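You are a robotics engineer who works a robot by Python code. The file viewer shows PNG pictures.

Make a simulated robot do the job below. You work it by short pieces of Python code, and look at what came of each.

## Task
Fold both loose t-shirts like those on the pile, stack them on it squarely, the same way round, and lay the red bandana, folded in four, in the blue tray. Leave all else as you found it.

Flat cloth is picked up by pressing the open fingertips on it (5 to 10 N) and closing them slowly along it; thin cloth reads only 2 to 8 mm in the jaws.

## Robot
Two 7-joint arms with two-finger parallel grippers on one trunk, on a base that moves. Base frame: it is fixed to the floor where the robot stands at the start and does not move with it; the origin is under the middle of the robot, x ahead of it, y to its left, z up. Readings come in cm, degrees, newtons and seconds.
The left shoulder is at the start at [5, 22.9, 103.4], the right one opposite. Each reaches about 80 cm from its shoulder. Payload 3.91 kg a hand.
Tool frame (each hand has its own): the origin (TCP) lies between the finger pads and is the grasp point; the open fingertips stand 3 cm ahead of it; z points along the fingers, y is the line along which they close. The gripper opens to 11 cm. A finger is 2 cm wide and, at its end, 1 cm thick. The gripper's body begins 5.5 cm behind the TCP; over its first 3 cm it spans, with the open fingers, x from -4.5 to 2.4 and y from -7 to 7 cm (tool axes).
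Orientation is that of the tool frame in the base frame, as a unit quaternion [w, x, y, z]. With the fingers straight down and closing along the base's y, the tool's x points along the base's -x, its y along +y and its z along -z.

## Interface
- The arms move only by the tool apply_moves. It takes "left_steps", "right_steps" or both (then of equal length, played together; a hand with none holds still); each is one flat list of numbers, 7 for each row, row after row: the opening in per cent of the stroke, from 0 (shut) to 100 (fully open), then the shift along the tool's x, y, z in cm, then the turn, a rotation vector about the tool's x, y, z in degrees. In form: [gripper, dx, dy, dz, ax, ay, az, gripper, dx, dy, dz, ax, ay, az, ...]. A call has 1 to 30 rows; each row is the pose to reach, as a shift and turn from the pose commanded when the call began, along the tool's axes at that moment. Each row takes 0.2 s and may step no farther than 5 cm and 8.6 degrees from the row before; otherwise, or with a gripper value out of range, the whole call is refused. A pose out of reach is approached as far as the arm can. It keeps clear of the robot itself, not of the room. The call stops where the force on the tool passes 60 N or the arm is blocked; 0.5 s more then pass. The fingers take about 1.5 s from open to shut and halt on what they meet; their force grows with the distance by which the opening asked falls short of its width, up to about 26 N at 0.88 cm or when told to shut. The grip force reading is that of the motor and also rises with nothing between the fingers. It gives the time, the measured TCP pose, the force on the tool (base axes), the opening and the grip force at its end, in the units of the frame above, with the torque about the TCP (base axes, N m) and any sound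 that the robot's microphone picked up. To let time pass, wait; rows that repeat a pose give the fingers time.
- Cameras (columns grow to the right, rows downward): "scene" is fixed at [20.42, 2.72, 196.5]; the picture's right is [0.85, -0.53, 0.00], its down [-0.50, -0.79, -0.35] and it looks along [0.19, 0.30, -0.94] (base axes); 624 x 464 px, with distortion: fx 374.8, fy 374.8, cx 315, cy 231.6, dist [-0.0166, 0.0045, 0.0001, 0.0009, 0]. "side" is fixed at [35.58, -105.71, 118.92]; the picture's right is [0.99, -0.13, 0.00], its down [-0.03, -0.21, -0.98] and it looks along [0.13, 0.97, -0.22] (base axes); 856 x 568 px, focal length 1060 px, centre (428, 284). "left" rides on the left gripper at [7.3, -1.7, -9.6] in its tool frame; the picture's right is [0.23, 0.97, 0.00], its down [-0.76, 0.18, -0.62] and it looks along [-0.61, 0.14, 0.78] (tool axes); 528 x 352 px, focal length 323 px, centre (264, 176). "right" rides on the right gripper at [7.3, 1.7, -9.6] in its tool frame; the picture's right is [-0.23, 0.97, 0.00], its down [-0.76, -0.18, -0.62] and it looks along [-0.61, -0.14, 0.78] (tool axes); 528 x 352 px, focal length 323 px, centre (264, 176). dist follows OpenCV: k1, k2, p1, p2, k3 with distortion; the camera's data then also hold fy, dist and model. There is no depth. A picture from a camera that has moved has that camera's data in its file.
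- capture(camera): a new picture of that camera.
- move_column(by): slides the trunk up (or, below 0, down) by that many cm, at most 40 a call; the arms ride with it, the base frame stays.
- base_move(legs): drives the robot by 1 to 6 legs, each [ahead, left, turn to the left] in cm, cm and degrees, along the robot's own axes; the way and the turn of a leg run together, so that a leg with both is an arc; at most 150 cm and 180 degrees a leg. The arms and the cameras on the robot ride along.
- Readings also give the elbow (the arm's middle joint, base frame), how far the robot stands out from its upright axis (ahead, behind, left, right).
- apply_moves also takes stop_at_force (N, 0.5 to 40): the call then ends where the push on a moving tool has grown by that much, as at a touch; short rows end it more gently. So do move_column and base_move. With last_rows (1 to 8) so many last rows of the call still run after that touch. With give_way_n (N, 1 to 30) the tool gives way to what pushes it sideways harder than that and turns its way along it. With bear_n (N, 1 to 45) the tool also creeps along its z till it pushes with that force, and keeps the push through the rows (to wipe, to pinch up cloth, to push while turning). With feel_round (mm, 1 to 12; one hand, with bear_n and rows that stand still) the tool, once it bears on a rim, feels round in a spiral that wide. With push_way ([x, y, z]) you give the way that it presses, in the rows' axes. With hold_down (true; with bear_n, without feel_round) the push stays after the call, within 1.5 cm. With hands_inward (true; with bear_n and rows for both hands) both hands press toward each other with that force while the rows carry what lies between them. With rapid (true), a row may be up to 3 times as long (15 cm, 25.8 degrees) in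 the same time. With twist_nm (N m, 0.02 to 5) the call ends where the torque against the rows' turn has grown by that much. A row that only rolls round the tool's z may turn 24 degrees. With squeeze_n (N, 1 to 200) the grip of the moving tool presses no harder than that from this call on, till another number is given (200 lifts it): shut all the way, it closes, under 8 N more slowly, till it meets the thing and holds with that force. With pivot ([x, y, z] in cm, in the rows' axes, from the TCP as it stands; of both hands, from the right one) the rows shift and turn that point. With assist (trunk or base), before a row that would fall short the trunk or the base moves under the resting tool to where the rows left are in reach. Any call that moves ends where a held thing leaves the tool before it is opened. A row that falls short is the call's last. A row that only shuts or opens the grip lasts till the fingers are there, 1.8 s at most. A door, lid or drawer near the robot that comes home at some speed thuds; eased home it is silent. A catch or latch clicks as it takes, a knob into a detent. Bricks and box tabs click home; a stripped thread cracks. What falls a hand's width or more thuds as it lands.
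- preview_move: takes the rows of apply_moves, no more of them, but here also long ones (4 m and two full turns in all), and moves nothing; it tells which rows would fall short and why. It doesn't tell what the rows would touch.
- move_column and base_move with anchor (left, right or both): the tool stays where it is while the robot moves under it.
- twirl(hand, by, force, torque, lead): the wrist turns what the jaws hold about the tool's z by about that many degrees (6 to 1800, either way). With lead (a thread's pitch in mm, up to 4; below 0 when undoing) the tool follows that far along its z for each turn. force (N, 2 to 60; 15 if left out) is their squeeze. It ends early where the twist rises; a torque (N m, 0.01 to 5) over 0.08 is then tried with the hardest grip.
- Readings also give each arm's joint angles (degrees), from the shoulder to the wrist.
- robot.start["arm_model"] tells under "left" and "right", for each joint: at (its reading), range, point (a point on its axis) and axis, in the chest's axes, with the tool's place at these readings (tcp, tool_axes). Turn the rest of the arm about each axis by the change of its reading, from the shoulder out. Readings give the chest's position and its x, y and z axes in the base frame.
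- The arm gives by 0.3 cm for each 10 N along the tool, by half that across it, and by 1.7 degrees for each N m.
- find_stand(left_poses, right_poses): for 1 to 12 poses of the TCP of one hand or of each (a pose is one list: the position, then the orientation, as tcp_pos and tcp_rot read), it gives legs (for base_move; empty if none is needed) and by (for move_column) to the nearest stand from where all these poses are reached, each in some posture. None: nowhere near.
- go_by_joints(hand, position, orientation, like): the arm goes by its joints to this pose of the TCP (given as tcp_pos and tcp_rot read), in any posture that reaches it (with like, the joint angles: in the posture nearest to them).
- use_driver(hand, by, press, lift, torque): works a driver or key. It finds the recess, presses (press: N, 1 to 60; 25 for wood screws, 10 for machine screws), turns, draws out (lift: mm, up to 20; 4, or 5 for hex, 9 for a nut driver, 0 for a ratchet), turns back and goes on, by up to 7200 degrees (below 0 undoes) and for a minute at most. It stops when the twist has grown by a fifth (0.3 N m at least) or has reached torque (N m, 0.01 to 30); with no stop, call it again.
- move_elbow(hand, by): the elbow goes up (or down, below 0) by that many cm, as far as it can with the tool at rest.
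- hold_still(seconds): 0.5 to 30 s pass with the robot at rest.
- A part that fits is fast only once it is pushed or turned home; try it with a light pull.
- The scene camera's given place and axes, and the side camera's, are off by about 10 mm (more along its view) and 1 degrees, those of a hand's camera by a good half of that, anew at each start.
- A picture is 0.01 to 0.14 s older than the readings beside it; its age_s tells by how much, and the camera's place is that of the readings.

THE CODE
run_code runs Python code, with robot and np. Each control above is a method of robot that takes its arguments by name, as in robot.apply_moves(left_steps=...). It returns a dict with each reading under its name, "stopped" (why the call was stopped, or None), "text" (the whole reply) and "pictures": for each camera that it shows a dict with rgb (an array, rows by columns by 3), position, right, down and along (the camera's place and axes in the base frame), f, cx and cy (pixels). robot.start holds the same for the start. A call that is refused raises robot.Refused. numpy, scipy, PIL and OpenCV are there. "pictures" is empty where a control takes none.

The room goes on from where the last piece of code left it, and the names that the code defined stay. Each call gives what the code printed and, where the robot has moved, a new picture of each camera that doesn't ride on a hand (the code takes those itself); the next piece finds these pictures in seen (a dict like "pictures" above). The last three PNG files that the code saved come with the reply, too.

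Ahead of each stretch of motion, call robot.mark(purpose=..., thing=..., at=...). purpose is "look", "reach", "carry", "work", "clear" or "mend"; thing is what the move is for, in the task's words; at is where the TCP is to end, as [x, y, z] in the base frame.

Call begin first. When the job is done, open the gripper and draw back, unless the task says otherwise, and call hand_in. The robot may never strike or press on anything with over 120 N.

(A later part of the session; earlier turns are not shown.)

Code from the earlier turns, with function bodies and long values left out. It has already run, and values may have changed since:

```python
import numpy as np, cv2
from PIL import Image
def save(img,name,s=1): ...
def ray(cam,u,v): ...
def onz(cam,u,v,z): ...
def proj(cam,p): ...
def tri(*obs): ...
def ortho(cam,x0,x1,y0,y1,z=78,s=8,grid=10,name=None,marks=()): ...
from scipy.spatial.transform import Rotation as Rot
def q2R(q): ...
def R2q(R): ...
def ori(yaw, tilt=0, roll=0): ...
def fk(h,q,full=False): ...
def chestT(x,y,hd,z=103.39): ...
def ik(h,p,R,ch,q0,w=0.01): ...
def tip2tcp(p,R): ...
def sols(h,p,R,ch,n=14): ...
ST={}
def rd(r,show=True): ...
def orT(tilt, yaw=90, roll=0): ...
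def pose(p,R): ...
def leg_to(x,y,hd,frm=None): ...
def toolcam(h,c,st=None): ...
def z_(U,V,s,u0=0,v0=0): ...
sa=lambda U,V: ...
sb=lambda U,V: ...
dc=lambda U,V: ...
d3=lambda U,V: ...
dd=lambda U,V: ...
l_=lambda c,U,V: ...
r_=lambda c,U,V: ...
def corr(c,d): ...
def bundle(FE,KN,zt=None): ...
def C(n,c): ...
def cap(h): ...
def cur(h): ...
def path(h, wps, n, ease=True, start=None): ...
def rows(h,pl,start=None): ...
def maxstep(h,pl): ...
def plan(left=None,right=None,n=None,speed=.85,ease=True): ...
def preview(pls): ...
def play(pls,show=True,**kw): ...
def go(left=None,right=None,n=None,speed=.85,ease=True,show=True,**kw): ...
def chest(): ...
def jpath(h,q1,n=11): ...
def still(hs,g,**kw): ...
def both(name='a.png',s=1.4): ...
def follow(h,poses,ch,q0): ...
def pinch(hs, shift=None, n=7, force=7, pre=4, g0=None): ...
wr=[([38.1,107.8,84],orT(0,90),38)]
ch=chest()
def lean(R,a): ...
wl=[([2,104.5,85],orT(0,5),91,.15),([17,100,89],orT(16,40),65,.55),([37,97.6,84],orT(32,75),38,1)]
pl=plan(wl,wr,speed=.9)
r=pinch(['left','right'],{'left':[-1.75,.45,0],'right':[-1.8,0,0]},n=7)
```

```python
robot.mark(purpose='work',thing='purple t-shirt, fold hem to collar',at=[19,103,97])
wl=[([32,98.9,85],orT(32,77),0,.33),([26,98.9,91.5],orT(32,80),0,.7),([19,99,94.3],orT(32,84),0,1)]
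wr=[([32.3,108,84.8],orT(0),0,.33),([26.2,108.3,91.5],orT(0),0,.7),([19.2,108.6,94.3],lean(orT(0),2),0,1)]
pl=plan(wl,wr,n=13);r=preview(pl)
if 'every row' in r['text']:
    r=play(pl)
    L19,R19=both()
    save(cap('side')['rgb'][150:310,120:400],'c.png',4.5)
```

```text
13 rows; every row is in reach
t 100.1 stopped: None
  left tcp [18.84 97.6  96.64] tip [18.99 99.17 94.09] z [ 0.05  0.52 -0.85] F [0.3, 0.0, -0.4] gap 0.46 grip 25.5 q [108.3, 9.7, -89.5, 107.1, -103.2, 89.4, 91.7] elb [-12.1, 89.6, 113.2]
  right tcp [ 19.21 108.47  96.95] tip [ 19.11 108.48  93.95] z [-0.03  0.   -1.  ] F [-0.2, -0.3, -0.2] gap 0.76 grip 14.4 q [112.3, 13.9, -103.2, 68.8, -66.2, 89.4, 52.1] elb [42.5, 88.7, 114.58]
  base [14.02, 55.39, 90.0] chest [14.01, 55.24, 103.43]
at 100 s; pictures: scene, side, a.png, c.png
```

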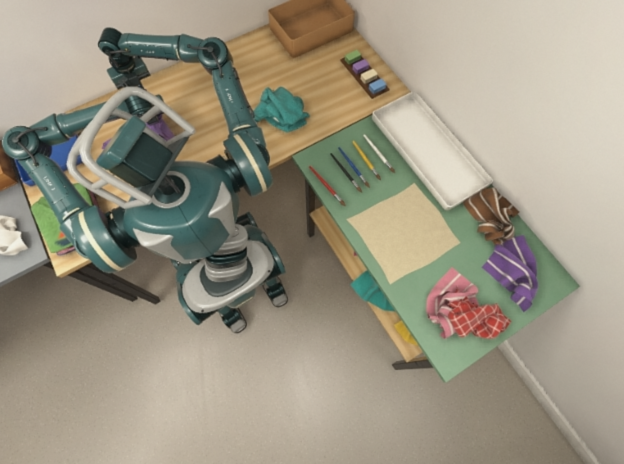

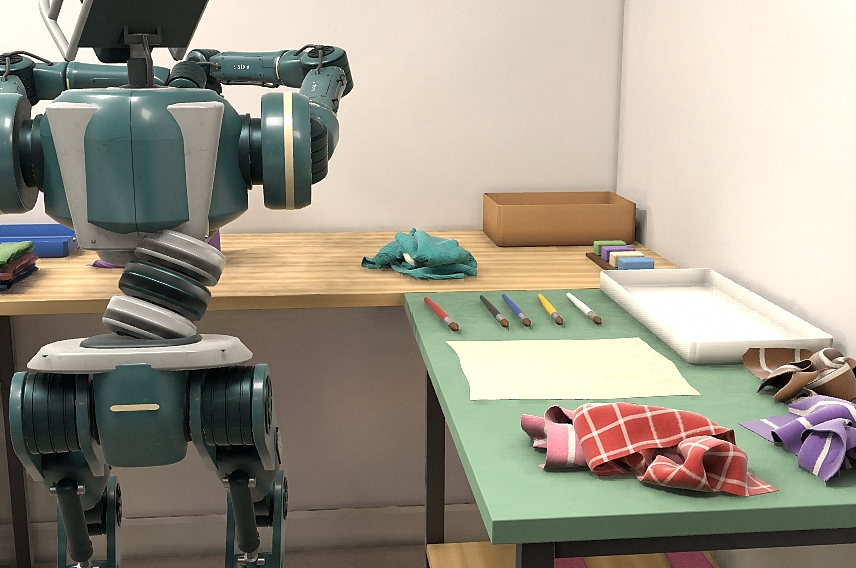

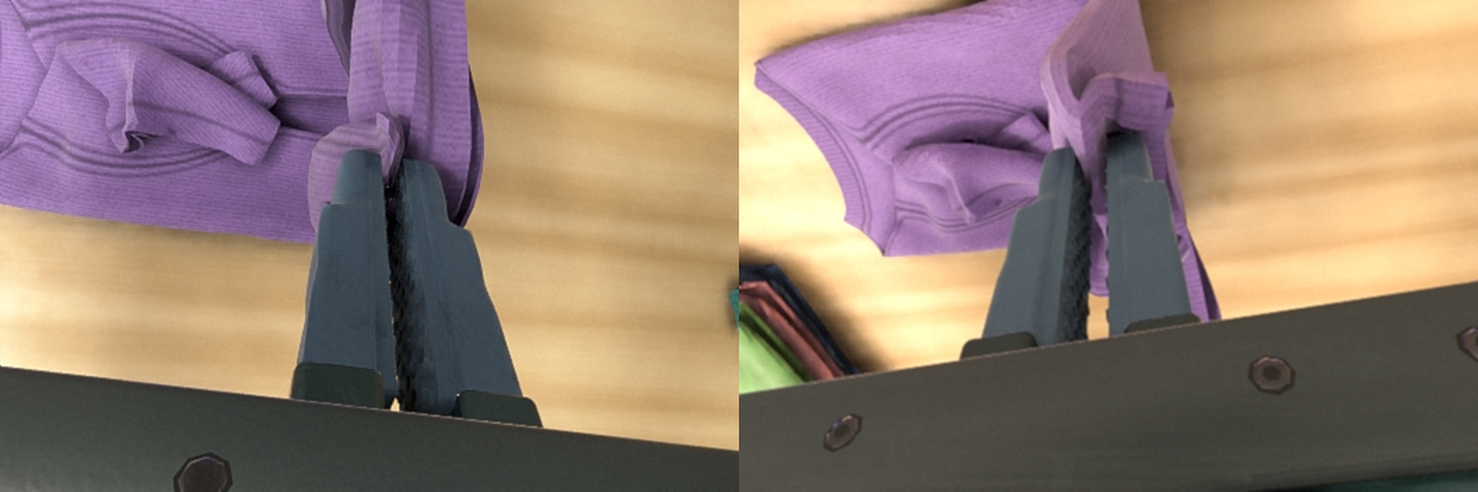

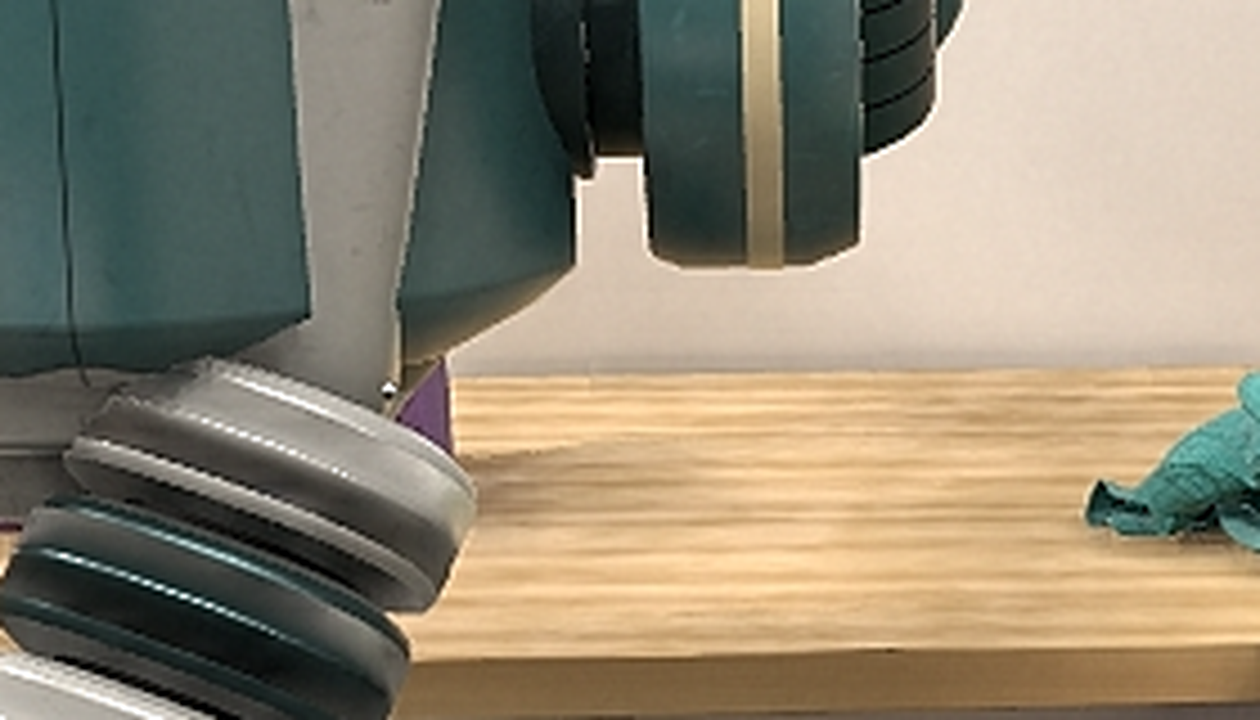

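```python
print([onz(R19,*z_(u-739,v,1.4),78.3).round(1) for u,v in((755,85),(757,62),(846,220),(885,256))])
robot.mark(purpose='work',thing='purple t-shirt, fold hem to collar',at=[1.6,104,84])
wl=[([11.5,99.2,91.3],orT(32,86),0,.33),([5,99.3,85.5],orT(32,88),0,.7),([1.4,99.3,81.6],orT(32,88),0,1)]
wr=[([11.8,108.7,91.2],lean(orT(0),4),0,.33),([5.3,108.9,85.3],lean(orT(0),7),0,.7),([1.6,109,81.3],lean(orT(0),9),0,1)]
pl=plan(wl,wr,n=14);r=preview(pl)
if 'every row' in r['text']:
    r=play(pl)
    L20,R20=both()
    a=ortho(L20,-10,22,88,118,z=79,s=20,grid=5);b=ortho(R20,-10,22,88,118,z=79,s=20,grid=5)
    save(np.hstack([a,b]),'b.png')
```

```text
[array([ -3.1, 110.5,  78.3]), array([ -2. , 111.6,  78.3]), array([ -3.5, 100. ,  78.3]), array([-2.4, 96.1, 78.3])]
14 rows; every row is in reach
t 103.3 stopped: None
  left tcp [ 1.3  97.68 84.1 ] tip [ 1.36 99.26 81.55] z [ 0.02  0.53 -0.85] F [0.3, 0.1, -0.2] gap 0.46 grip 26.4 q [97.0, 42.5, -104.5, 130.2, -124.7, 78.4, 91.8] elb [-28.4, 84.39, 105.99]
  right tcp [  2.08 109.07  84.33] tip [  1.61 109.07  81.37] z [-0.16  0.   -0.99] F [-0.1, -0.2, 0.0] gap 0.76 grip 14.5 q [95.5, -12.9, -104.2, 42.7, -69.5, 76.3, 53.5] elb [28.1, 89.89, 105.88]
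  base [14.02, 55.39, 90.0] chest [13.98, 55.27, 103.53]
at 105 s; pictures: scene, side, a.png, b.png
```

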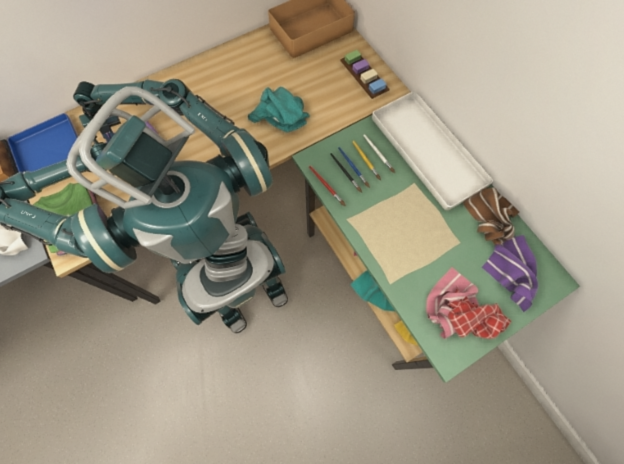

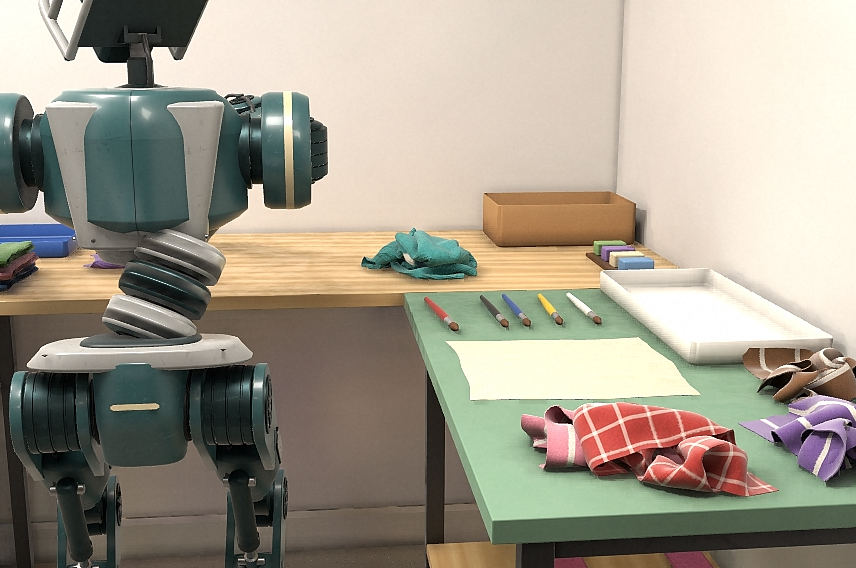

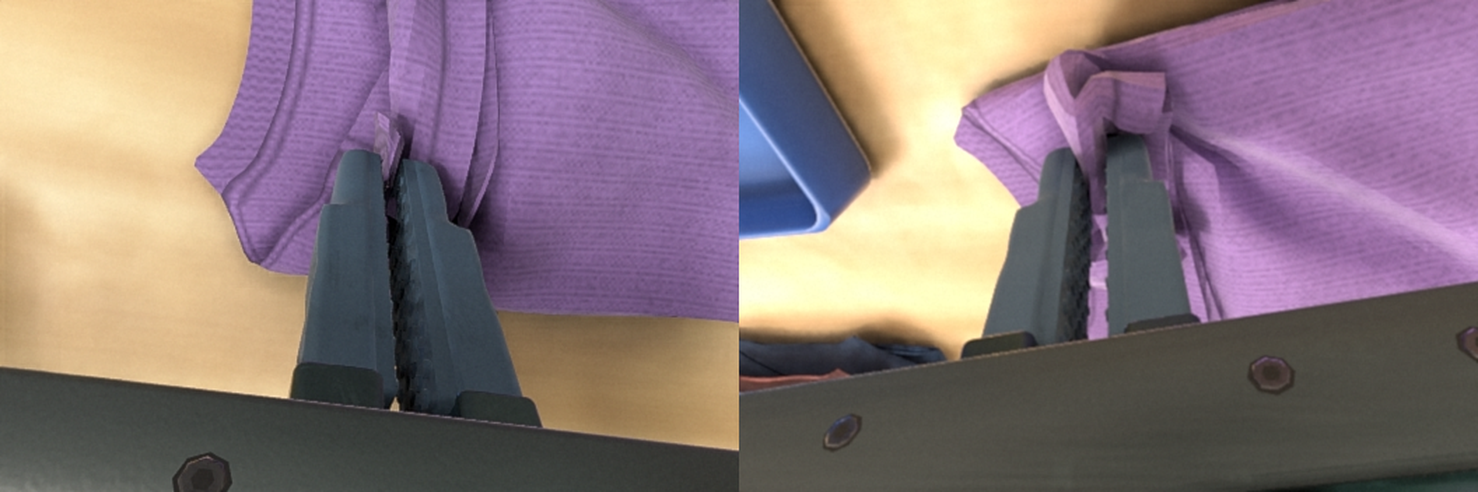

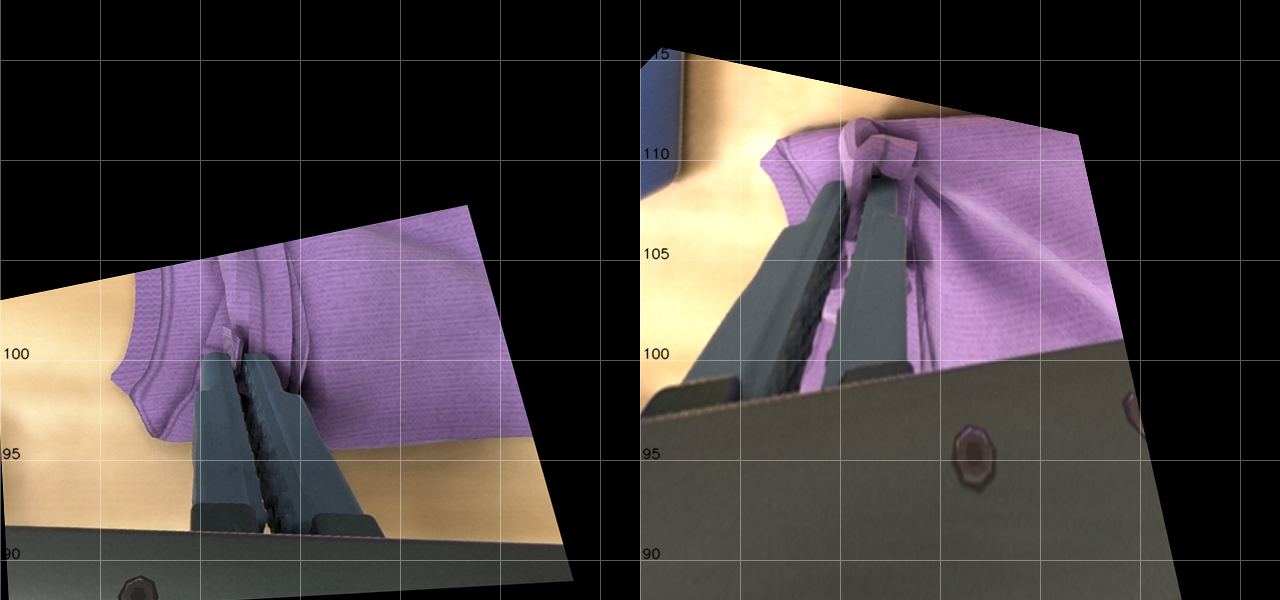

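```python
robot.mark(purpose='clear',thing='purple t-shirt',at=[14,104,94])
wl=[([0.6,99.3,81.6],orT(32,88),36,.2),([-0.3,98,86],orT(32,88),45,.45),([-8,97,94],orT(25,88),60,1)]
wr=[([0.8,109,81.3],lean(orT(0),9),36,.2),([0.6,109,86],lean(orT(0),8),45,.45),([16,105.5,91],orT(12),60,1)]
r=go(wl,wr,n=16)
L21,R21=both()
a=ortho(L21,-10,26,88,118,z=79.5,s=18,grid=5);b=ortho(R21,-10,26,88,118,z=79.5,s=18,grid=5)
save(np.hstack([a,b]),'b.png')
```

```text
t 108.9 stopped: None
  left tcp [-8.02 95.56 96.81] tip [-7.98 96.86 94.11] z [ 0.01  0.43 -0.9 ] F [0.2, -0.1, -0.2] gap 6.55 grip 0.1 q [112.8, 62.5, -91.8, 130.8, -93.5, 86.9, 66.6] elb [-35.39, 75.2, 109.59]
  right tcp [ 16.08 104.89  93.96] tip [ 16.07 105.51  91.03] z [-0.    0.21 -0.98] F [0.2, -0.1, 0.3] gap 6.6 grip 0.1 q [116.0, 14.7, -107.6, 88.3, -75.7, 76.6, 69.5] elb [42.99, 87.91, 116.2]
  base [14.02, 55.39, 90.0] chest [14.0, 55.25, 103.45]
at 109 s; pictures: scene, side, a.png, b.png
```

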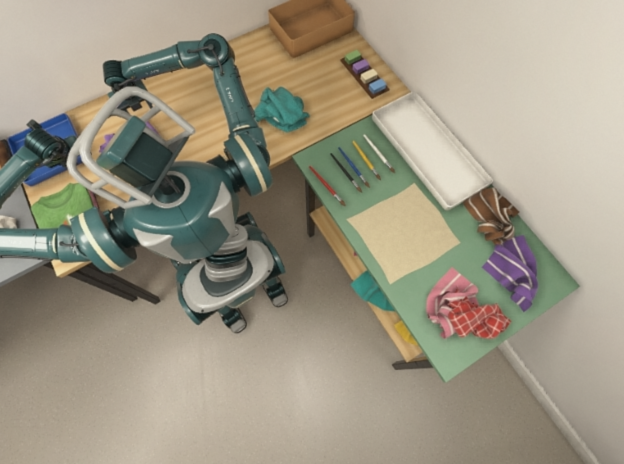

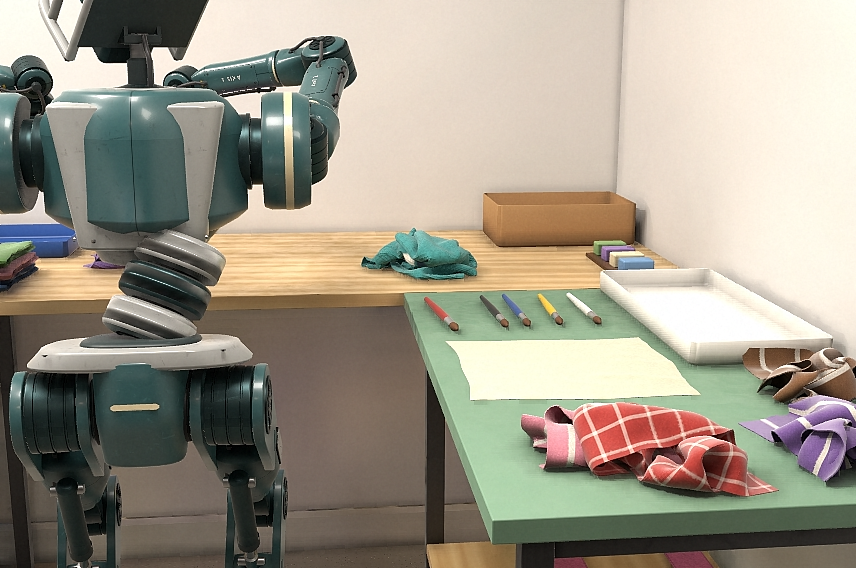

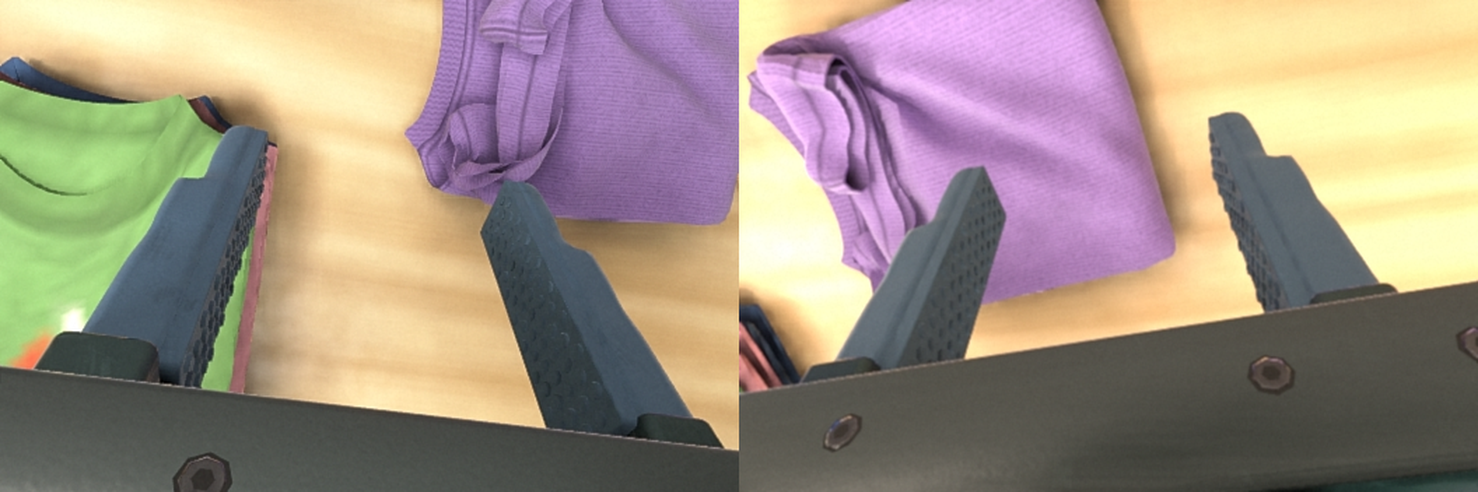

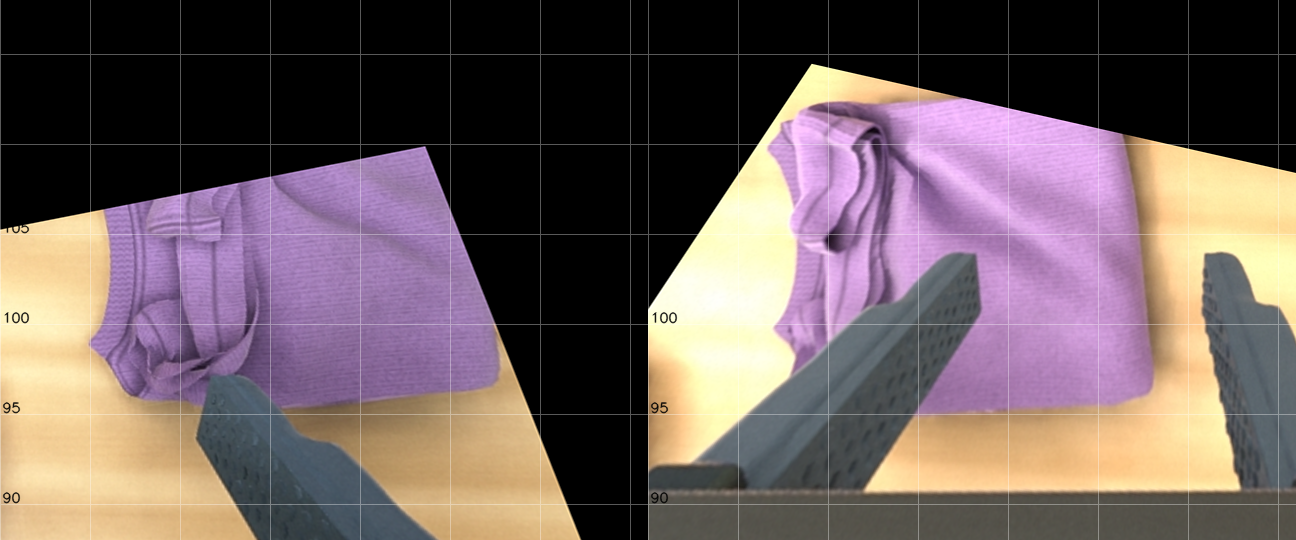

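```python
Rz=lambda a:Rot.from_euler('z',a,degrees=True).as_matrix()
def pair(c,a,half=5.0,tl=0,tr=30,ln=0):
    # two tips about centre c; a: turn about z. left is the +y one at a=0
    c=np.array(c,float);u=Rz(a)@np.array([0,half,0])
    return (c+u,Rz(a)@lean(orT(tl),ln)),(c-u,Rz(a)@lean(orT(tr),ln))
ch=chest()
seq=[([14.5,104.3,79.2],0,7),([10,104.5,88],0,3),([3,105,97],20,0),([-1,106,102],55,0),([-5,107,103],90,0)]
ps=[pair(c,a,ln=l) for c,a,l in seq]
follow('left',[p[0] for p in ps],ch,ST['left_joint angles']);follow('right',[p[1] for p in ps],ch,ST['right_joint angles'])
ch2=chestT(-2,48,90);print()
seq=[([-21.5,101.5,103],90,0),([-21.5,95,96],90,0),([-21.5,87,89],90,-5),([-21.5,81,85],90,-15)]
ps=[pair(c,a,ln=l) for c,a,l in seq]
follow('left',[p[0] for p in ps],ch2,[110,20,-90,60,-70,100,110]);follow('right',[p[1] for p in ps],ch2,[110,10,-100,60,-70,60,-30])
```

```text
left [ 14. 109.  79.] [ 91.  -0. -97.  57. -89.  90.  57.] err 0.00 elbow [ -7.  91. 104.] wrist [ 17. 109. 101.]
   left [ 10. 110.  88.] [ 98.  10. -91.  65. -84.  96.  55.] err 0.00 elbow [-12.  91. 108.] wrist [ 11. 109. 110.]
   left [  1. 110.  97.] [106.  22. -88.  68. -79. 103.  67.] err 0.00 elbow [-19.  89. 112.] wrist [  1. 110. 119.]
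   left [ -5. 109. 102.] [112.  29. -89.  68. -76. 108.  96.] err 0.00 elbow [-22.  86. 114.] wrist [ -5. 109. 124.]
   left [-10. 107. 103.] [115.  37. -91.  73. -74. 109. 128.] err 0.00 elbow [-26.  84. 115.] wrist [-10. 107. 125.]
   right [14. 99. 79.] [ 102.   18. -112.  118. -121.   70.  111.] err 0.00 elbow [ 45.  90. 109.] wrist [17. 88. 98.]
   right [ 10. 100.  88.] [ 110.   10. -101.  109. -105.   79.  103.] err 0.00 elbow [ 40.  89. 113.] wrist [ 11.  89. 107.]
   right [  5. 100.  97.] [114.   7. -91.  98. -95.  79.  74.] err 0.00 elbow [ 38.  89. 116.] wrist [  8.  90. 116.]
   right [  3. 103. 102.] [108.  10. -80.  85. -85.  76.  24.] err 0.00 elbow [ 40.  89. 113.] wrist [ 12.  97. 121.]
   right [  0. 107. 103.] [103.  -3. -72.  52. -74.  86. -30.] err 0.00 elbow [ 33.  90. 111.] wrist [ 11. 107. 122.]

   left [-26. 102. 103.] [117.  34. -95.  67. -74. 108. 124.] err 0.00 elbow [-41.  77. 115.] wrist [-27. 101. 125.]
   left [-26.  95.  96.] [113.  48. -96.  94. -74. 100. 137.] err 0.00 elbow [-47.  73. 112.] wrist [-27.  95. 118.]
   left [-26.  87.  89.] [110.  62. -98. 122. -81.  91. 150.] err 0.00 elbow [-51.  68. 109.] wrist [-27.  85. 111.]
   left [-26.  81.  85.] [ 107.   73. -100.  144.  -96.   85.  161.] err 0.13 elbow [-54.  63. 106.] wrist [-27.  75. 106.]
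   right [-16. 102. 103.] [111.  -6. -89.  43. -56.  80. -39.] err 0.00 elbow [ 16.  82. 114.] wrist [ -6. 102. 122.]
   right [-16.  95.  96.] [108.   5. -94.  75. -61.  65. -23.] err 0.00 elbow [ 22.  83. 113.] wrist [ -6.  95. 115.]
   right [-16.  87.  89.] [ 109.    9. -101.  101.  -77.   49.   -1.] err 0.00 elbow [ 24.  82. 113.] wrist [ -6.  85. 108.]
   right [-16.  81.  85.] [ 106.    7. -103.  118. -108.   51.   27.] err 0.00 elbow [ 23.  83. 112.] wrist [ -6.  76. 103.]
at 109 s; pictures: none, as the robot has not moved
```

```python
robot.mark(purpose='reach',thing='folded purple t-shirt, fold edge',at=[15.5,104,88])
wl=[([0,104,92],lean(orT(12),3),50,.5),([14.6,109.2,85],lean(orT(0),7),42,1)]
wr=[([17,100,88],lean(orT(27),5),48,.5),([16.2,98.8,85],lean(orT(30),7),42,1)]
pl=plan(wl,wr,speed=.8);r=preview(pl)
if 'every row' in r['text']:
    r=play(pl)
    L22,R22=both()
    a=ortho(L22,0,26,90,118,z=79,s=24,grid=5);b=ortho(R22,0,26,90,118,z=79,s=24,grid=5)
    save(np.hstack([a,b]),'b.png')
```

```text
12 rows; every row is in reach
t 111.8 stopped: None
  left tcp [ 15.   109.18  87.82] tip [ 14.64 109.16  84.84] z [-0.12 -0.01 -0.99] F [0.2, 0.0, -0.1] gap 4.65 grip 0.0 q [97.9, -0.6, -97.9, 56.3, -82.5, 93.8, 56.5] elb [-6.5, 90.99, 107.41]
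  right tcp [16.46 97.34 87.59] tip [16.15 98.83 85.  ] z [-0.1   0.5  -0.86] F [-0.1, -0.4, 0.4] gap 4.69 grip 0.1 q [117.8, 19.8, -115.7, 121.6, -108.1, 63.1, 109.7] elb [45.7, 86.99, 116.61]
  base [14.02, 55.39, 90.0] chest [14.01, 55.26, 103.43]
at 112 s; pictures: scene, side, a.png, b.png
```

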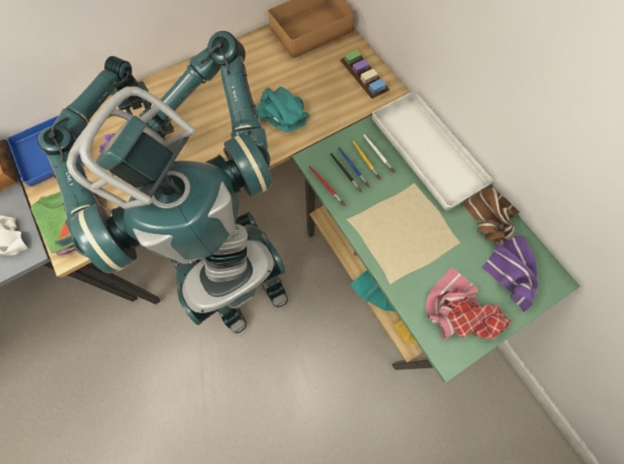

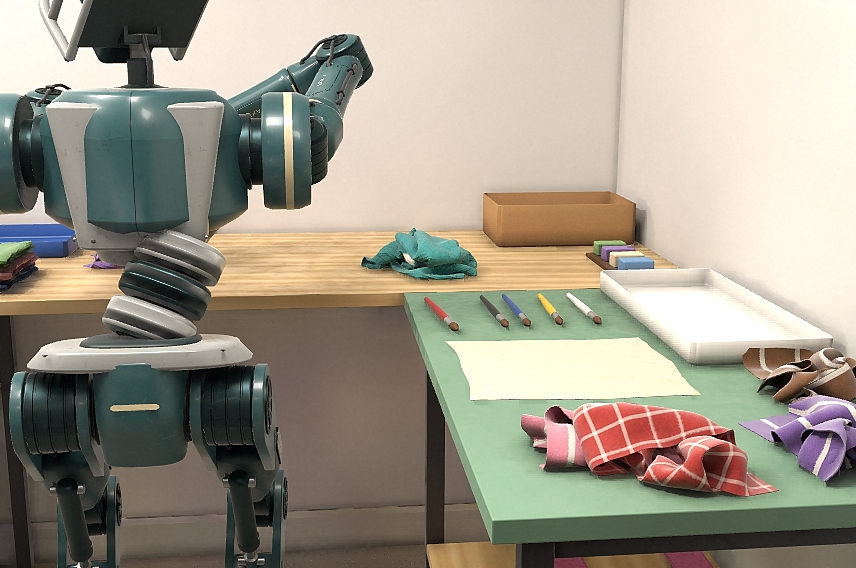

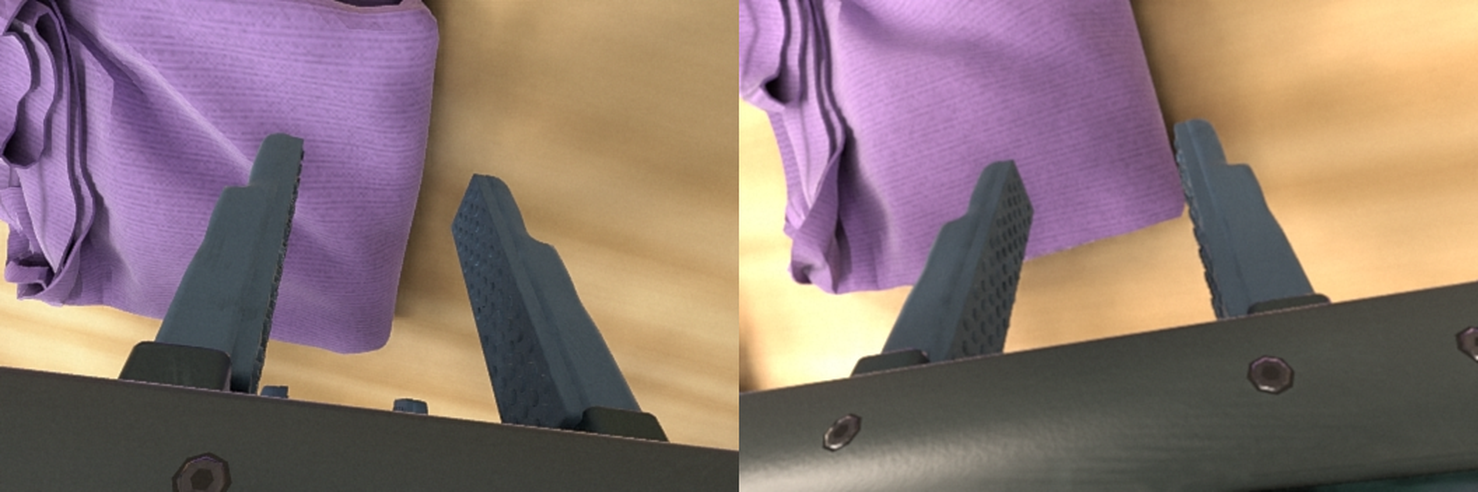

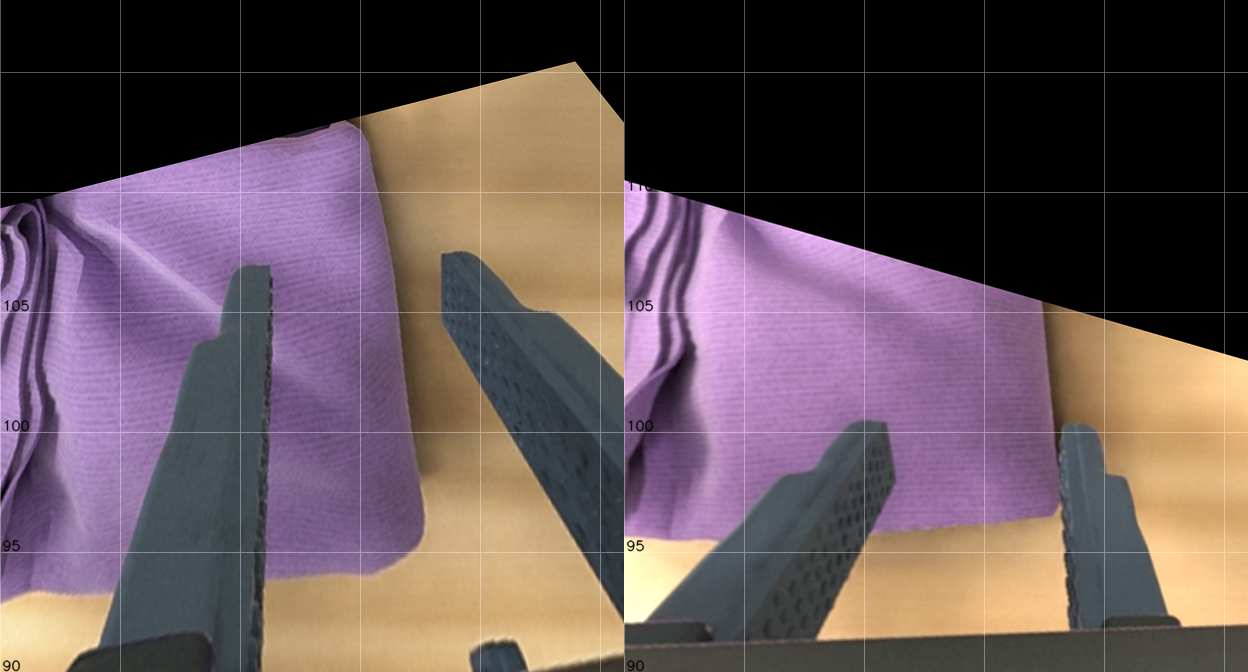

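```python
r=go([([14.3,109.5,80.0],lean(orT(0),7),42)],[([16.45,99.3,80.4],lean(orT(30),7),42)],n=6,show=False)
r=pinch(['left','right'],{'left':[-1.5,0,.18],'right':[-1.5,0,.18]},n=7,pre=6,force=7)
L23,R23=both()
```

```text
t 116.5 stopped: None
  left tcp [ 13.08 109.47  81.91] tip [ 12.71 109.48  78.93] z [-0.12  0.   -0.99] F [1.9, -0.4, 5.8] gap 0.74 grip 23.4 q [92.6, 2.5, -101.0, 59.5, -86.1, 87.9, 56.4] elb [-8.21, 91.31, 104.59]
  right tcp [15.12 98.6  81.92] tip [ 14.81 100.13  79.36] z [-0.1   0.51 -0.85] F [1.7, -0.1, 7.4] gap 0.76 grip 21.7 q [109.4, 15.2, -119.7, 116.8, -118.7, 61.6, 114.5] elb [43.4, 89.21, 112.71]
  base [14.03, 55.39, 90.0] chest [14.02, 55.2, 103.56]
at 117 s; pictures: scene, side, a.png
```

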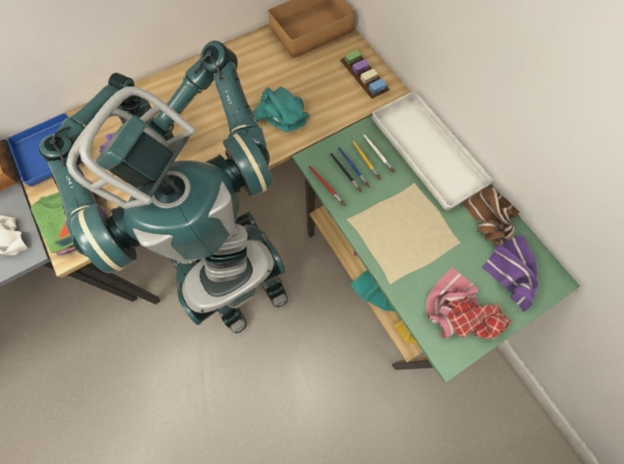

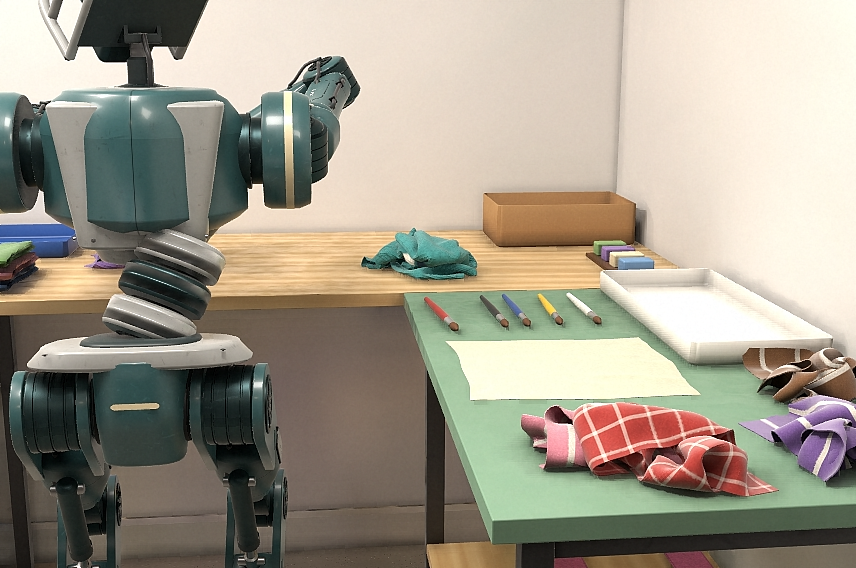

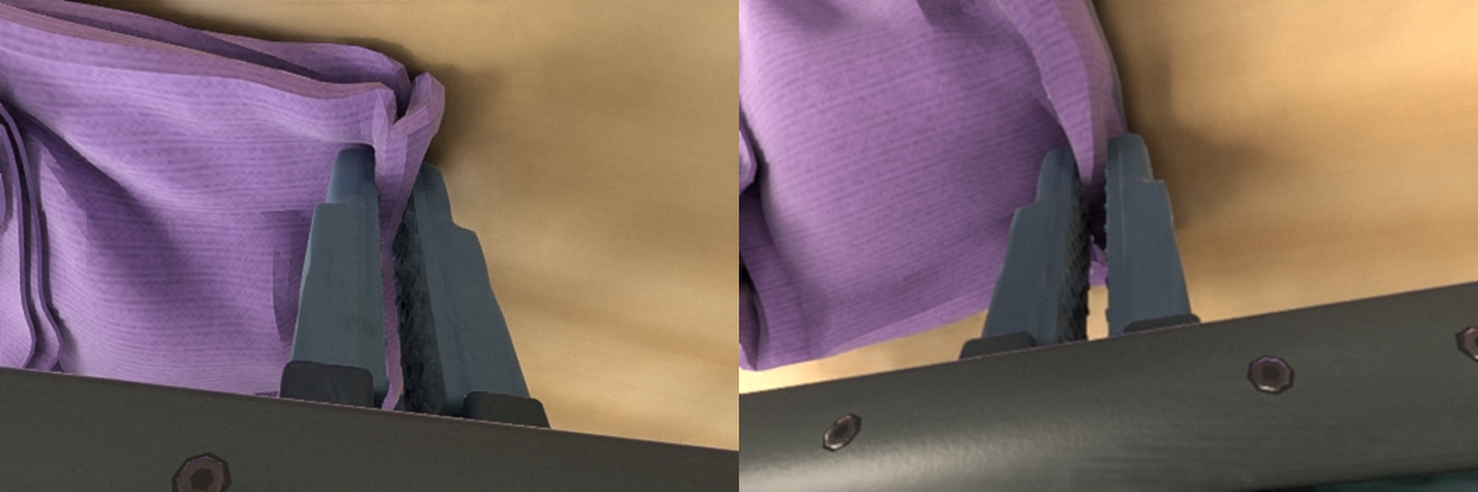

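```python
def pk(c,a,el,ln,du=1.05,half=4.7,tr=30,tl=0):
    # packet held by two hands: a turn about z, el elevation of the packet's length axis
    c=np.array(c,float);u=Rz(a)@np.array([np.cos(np.radians(el)),0,np.sin(np.radians(el))]);v=Rz(a)@np.array([0,1.,0])
    return (c-du*u+half*v,Rz(a)@lean(orT(tl),ln)),(c+du*u-half*v,Rz(a)@lean(orT(tr),ln))
def two(seq,g=0,**k):
    wl=[];wr=[]
    for c,a,el,ln,t in seq:
        l,r_=pk(c,a,el,ln,**k);wl.append((l[0],l[1],g,t));wr.append((r_[0],r_[1],g,t))
    return wl,wr
robot.mark(purpose='carry',thing='folded purple t-shirt',at=[-5,107,107])
seq=[([11,104.8,86],0,60,5,.14),([4.5,105,94.5],0,85,2,.32),([0,105.5,101],8,90,0,.48),([-2.5,106.3,103.5],35,90,0,.66),([-4,106.8,104],62,90,0,.83),([-5,107,104],90,90,0,1)]
pl=plan(*two(seq),n=30);r=preview(pl)
if 'every row' in r['text']:
    r=play(pl)
    L24,R24=both()
```

```text
30 rows; every row is in reach
t 123.5 stopped: None
  left tcp [ -9.84 107.11 105.56] tip [ -9.84 107.09 102.56] z [ 0.   -0.01 -1.  ] F [0.0, -0.1, -0.2] gap 0.69 grip 22.2 q [118.2, 36.7, -96.7, 72.8, -71.0, 106.5, 127.6] elb [-25.8, 83.38, 115.5]
  right tcp [  1.21 107.28 107.31] tip [ -0.3  107.25 104.72] z [-0.5  -0.01 -0.86] F [-0.8, -0.7, -0.6] gap 0.69 grip 20.1 q [107.3, -4.9, -76.2, 46.4, -67.7, 85.7, -33.1] elb [32.39, 89.4, 113.01]
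  base [14.02, 55.39, 90.0] chest [13.98, 55.27, 103.45]
at 125 s; pictures: scene, side, a.png
```

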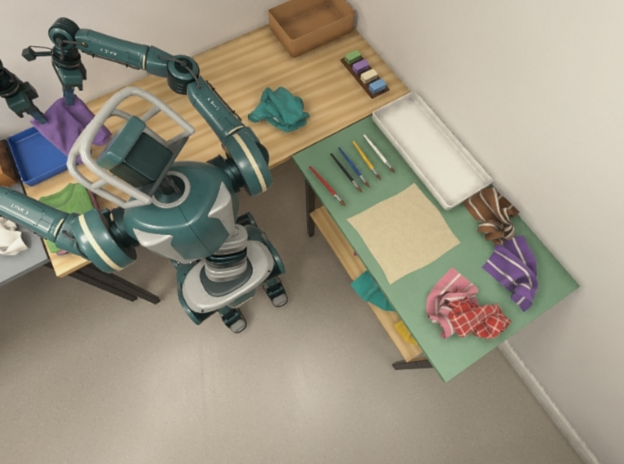

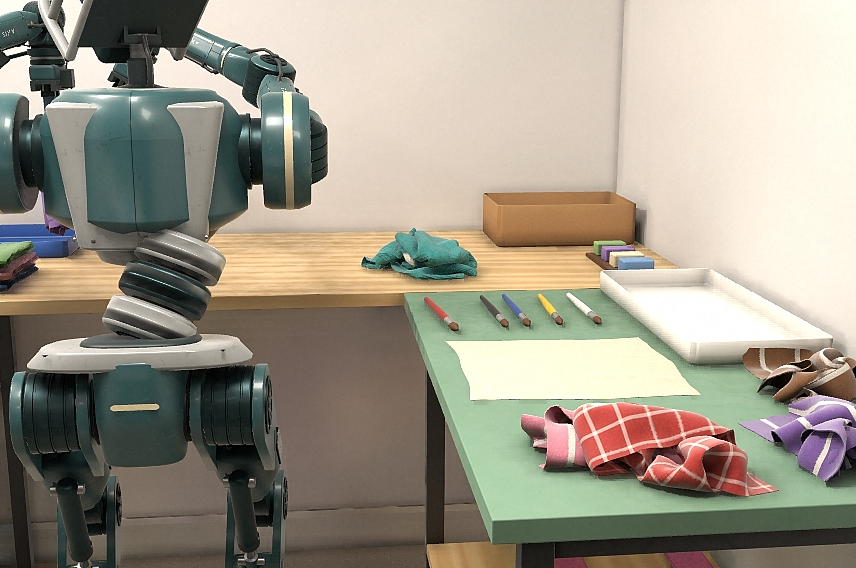

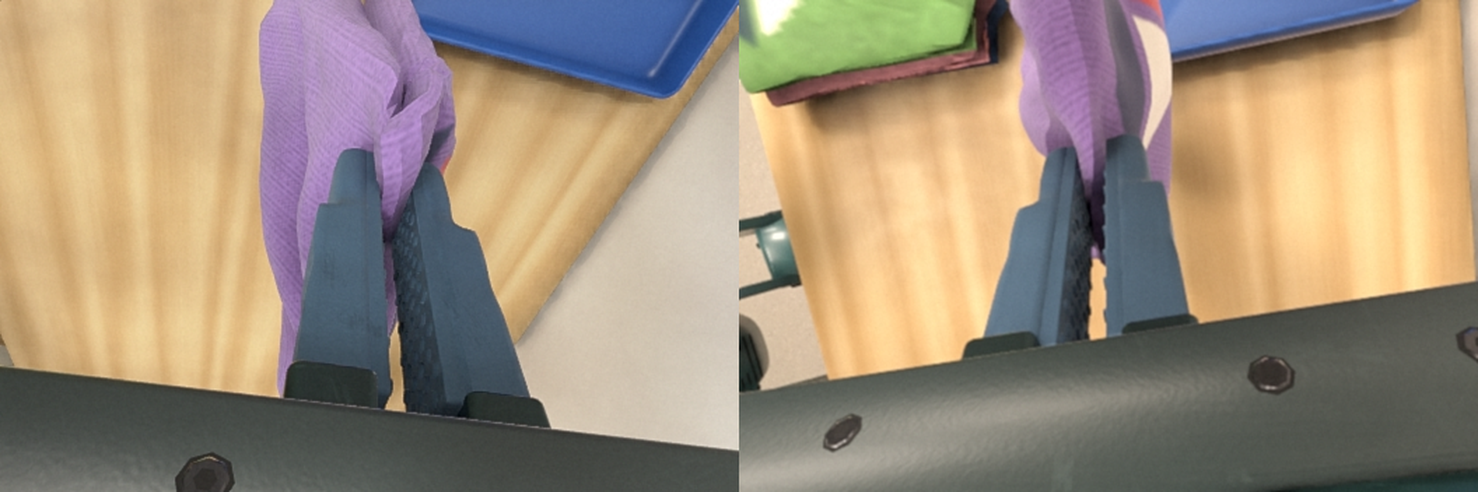

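```python
def vplane(cam,x0,x1,z0,z1,y,s=14,grid=5,name=None,p0=None,dirv=None):
    W=int((x1-x0)*s);H=int((z1-z0)*s)
    X,Z=np.meshgrid(x0+(np.arange(W)+.5)/s,z1-(np.arange(H)+.5)/s)
    pts=np.stack([X.ravel(),np.full(X.size,y),Z.ravel()],-1)
    uv=proj(cam,pts).astype(np.float32)
    im=cv2.remap(cam['rgb'],uv[:,0].reshape(H,W),uv[:,1].reshape(H,W),cv2.INTER_CUBIC);ov=im.copy()
    for x in np.arange(np.ceil(x0/grid)*grid,x1,grid): cv2.line(ov,(int((x-x0)*s),0),(int((x-x0)*s),H),(255,255,255),1)
    for z in np.arange(np.ceil(z0/grid)*grid,z1,grid): cv2.line(ov,(0,int((z1-z)*s)),(W,int((z1-z)*s)),(255,255,255),1)
    im=cv2.addWeighted(ov,.3,im,.7,0)
    for x in np.arange(np.ceil(x0/grid)*grid,x1,grid): cv2.putText(im,'%g'%x,(int((x-x0)*s)+2,12),0,.45,(0,0,0),1,cv2.LINE_AA)
    for z in np.arange(np.ceil(z0/grid)*grid,z1,grid): cv2.putText(im,'%g'%z,(2,int((z1-z)*s)-2),0,.45,(0,0,0),1,cv2.LINE_AA)
    if name: Image.fromarray(im).save(name)
    return im
s_,d_=cap('scene'),cap('side')
save(np.hstack([vplane(s_,-25,12,75,112,106,s=17),vplane(d_,-25,12,75,112,106.5,s=17)]),'a.png')
save(s_['rgb'][70:190,0:150],'b.png',7)
```

```text
at 125 s; pictures: a.png, b.png
```

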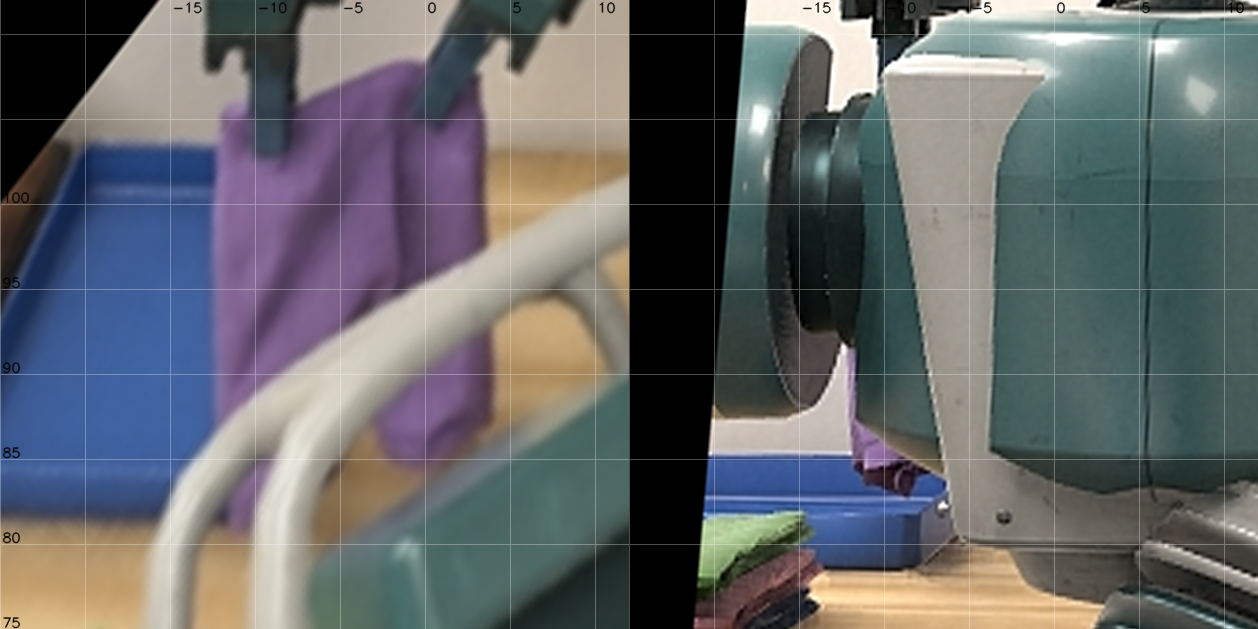

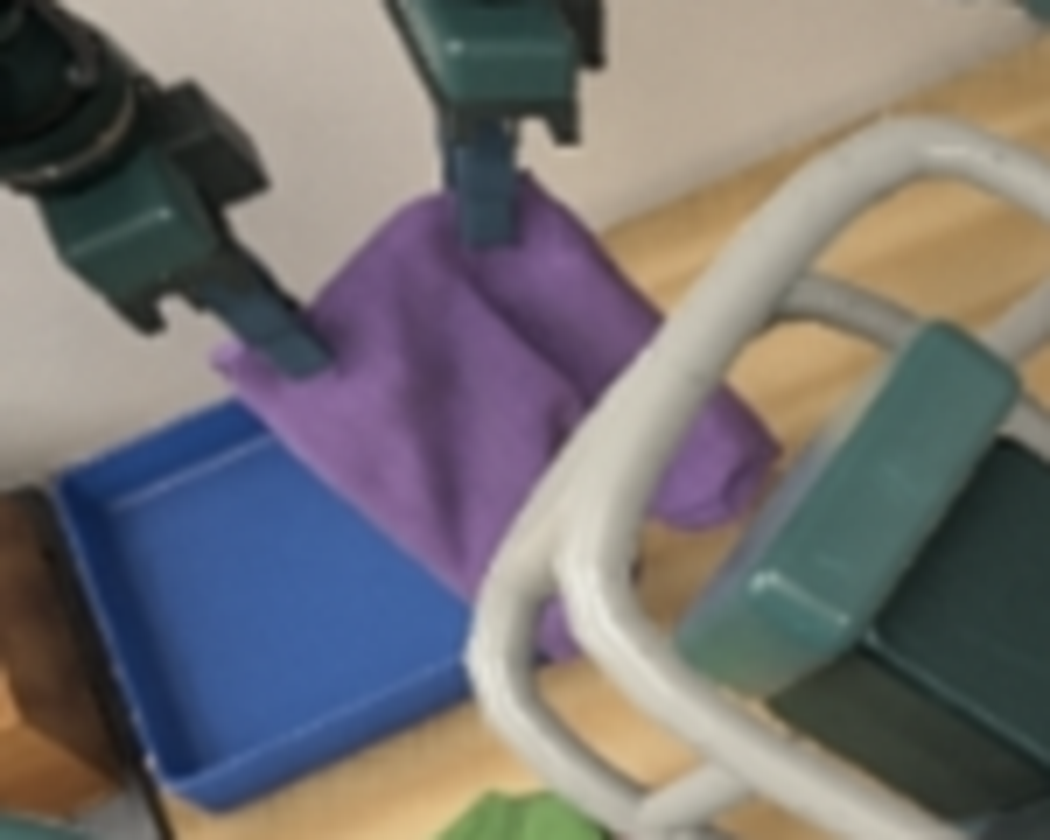

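```python
for bx,by in((-3.1,51),(-3.1,49.5)):
    ch2=chestT(bx,by,90);print(bx,by)
    seq=[([-22.2,102,102],90,90,0),([-22.2,94,95],90,80,0),([-22.2,86,88],90,50,0),([-22.2,80.5,85],90,10,0)]
    ps=[pk(*s) for s in seq]
    follow('left',[p[0] for p in ps],ch2,ST['left_joint angles']);follow('right',[p[1] for p in ps],ch2,ST['right_joint angles'])
```

```text
-3.1 51
   left [-27. 102. 101.] [117.  39. -97.  78. -71. 105. 130.] err 0.00 elbow [-44.  79. 115.] wrist [-27. 102. 123.]
   left [-27.  94.  94.] [115.  53. -99. 106. -72.  97. 143.] err 0.00 elbow [-50.  74. 112.] wrist [-27.  94. 116.]
   left [-27.  85.  87.] [ 112.   64. -102.  129.  -78.   90.  154.] err 0.00 elbow [-53.  70. 109.] wrist [-27.  85. 109.]
   left [-27.  79.  85.] [ 111.   70. -103.  142.  -81.   89.  161.] err 0.00 elbow [-55.  68. 107.] wrist [-27.  79. 107.]
   right [-18. 102. 103.] [106.  -2. -77.  54. -69.  83. -30.] err 0.00 elbow [ 17.  86. 112.] wrist [ -7. 102. 122.]
   right [-18.  94.  96.] [100.   8. -81.  85. -75.  71. -12.] err 0.00 elbow [ 22.  86. 109.] wrist [ -7.  94. 115.]
   right [-18.  87.  89.] [ 95.  11. -87. 104. -86.  63.   4.] err 0.00 elbow [ 24.  87. 106.] wrist [ -7.  87. 108.]
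   right [-18.  82.  85.] [ 93.  10. -91. 114. -96.  59.  16.] err 0.00 elbow [ 23.  87. 105.] wrist [ -7.  82. 104.]
-3.1 49.5
   left [-27. 102. 101.] [117.  37. -97.  73. -72. 104. 127.] err 0.00 elbow [-43.  78. 115.] wrist [-27. 102. 123.]
   left [-27.  94.  94.] [114.  51. -99. 103. -73.  97. 141.] err 0.00 elbow [-49.  74. 112.] wrist [-27.  94. 116.]
   left [-27.  85.  87.] [ 111.   62. -102.  126.  -78.   90.  152.] err 0.00 elbow [-53.  70. 109.] wrist [-27.  85. 109.]
   left [-27.  79.  85.] [ 110.   69. -103.  139.  -81.   88.  159.] err 0.00 elbow [-54.  67. 107.] wrist [-27.  79. 107.]
   right [-18. 102. 103.] [106.  -5. -77.  48. -69.  84. -33.] err 0.00 elbow [ 15.  84. 112.] wrist [ -7. 102. 122.]
   right [-18.  94.  96.] [100.   7. -81.  81. -74.  72. -15.] err 0.00 elbow [ 21.  85. 109.] wrist [ -7.  94. 115.]
   right [-18.  87.  89.] [ 95.  10. -87. 101. -85.  63.   1.] err 0.00 elbow [ 23.  85. 106.] wrist [ -7.  87. 108.]
   right [-18.  82.  85.] [ 93.  10. -91. 111. -94.  60.  13.] err 0.00 elbow [ 23.  85. 105.] wrist [ -7.  82. 104.]
at 125 s; pictures: none, as the robot has not moved
```

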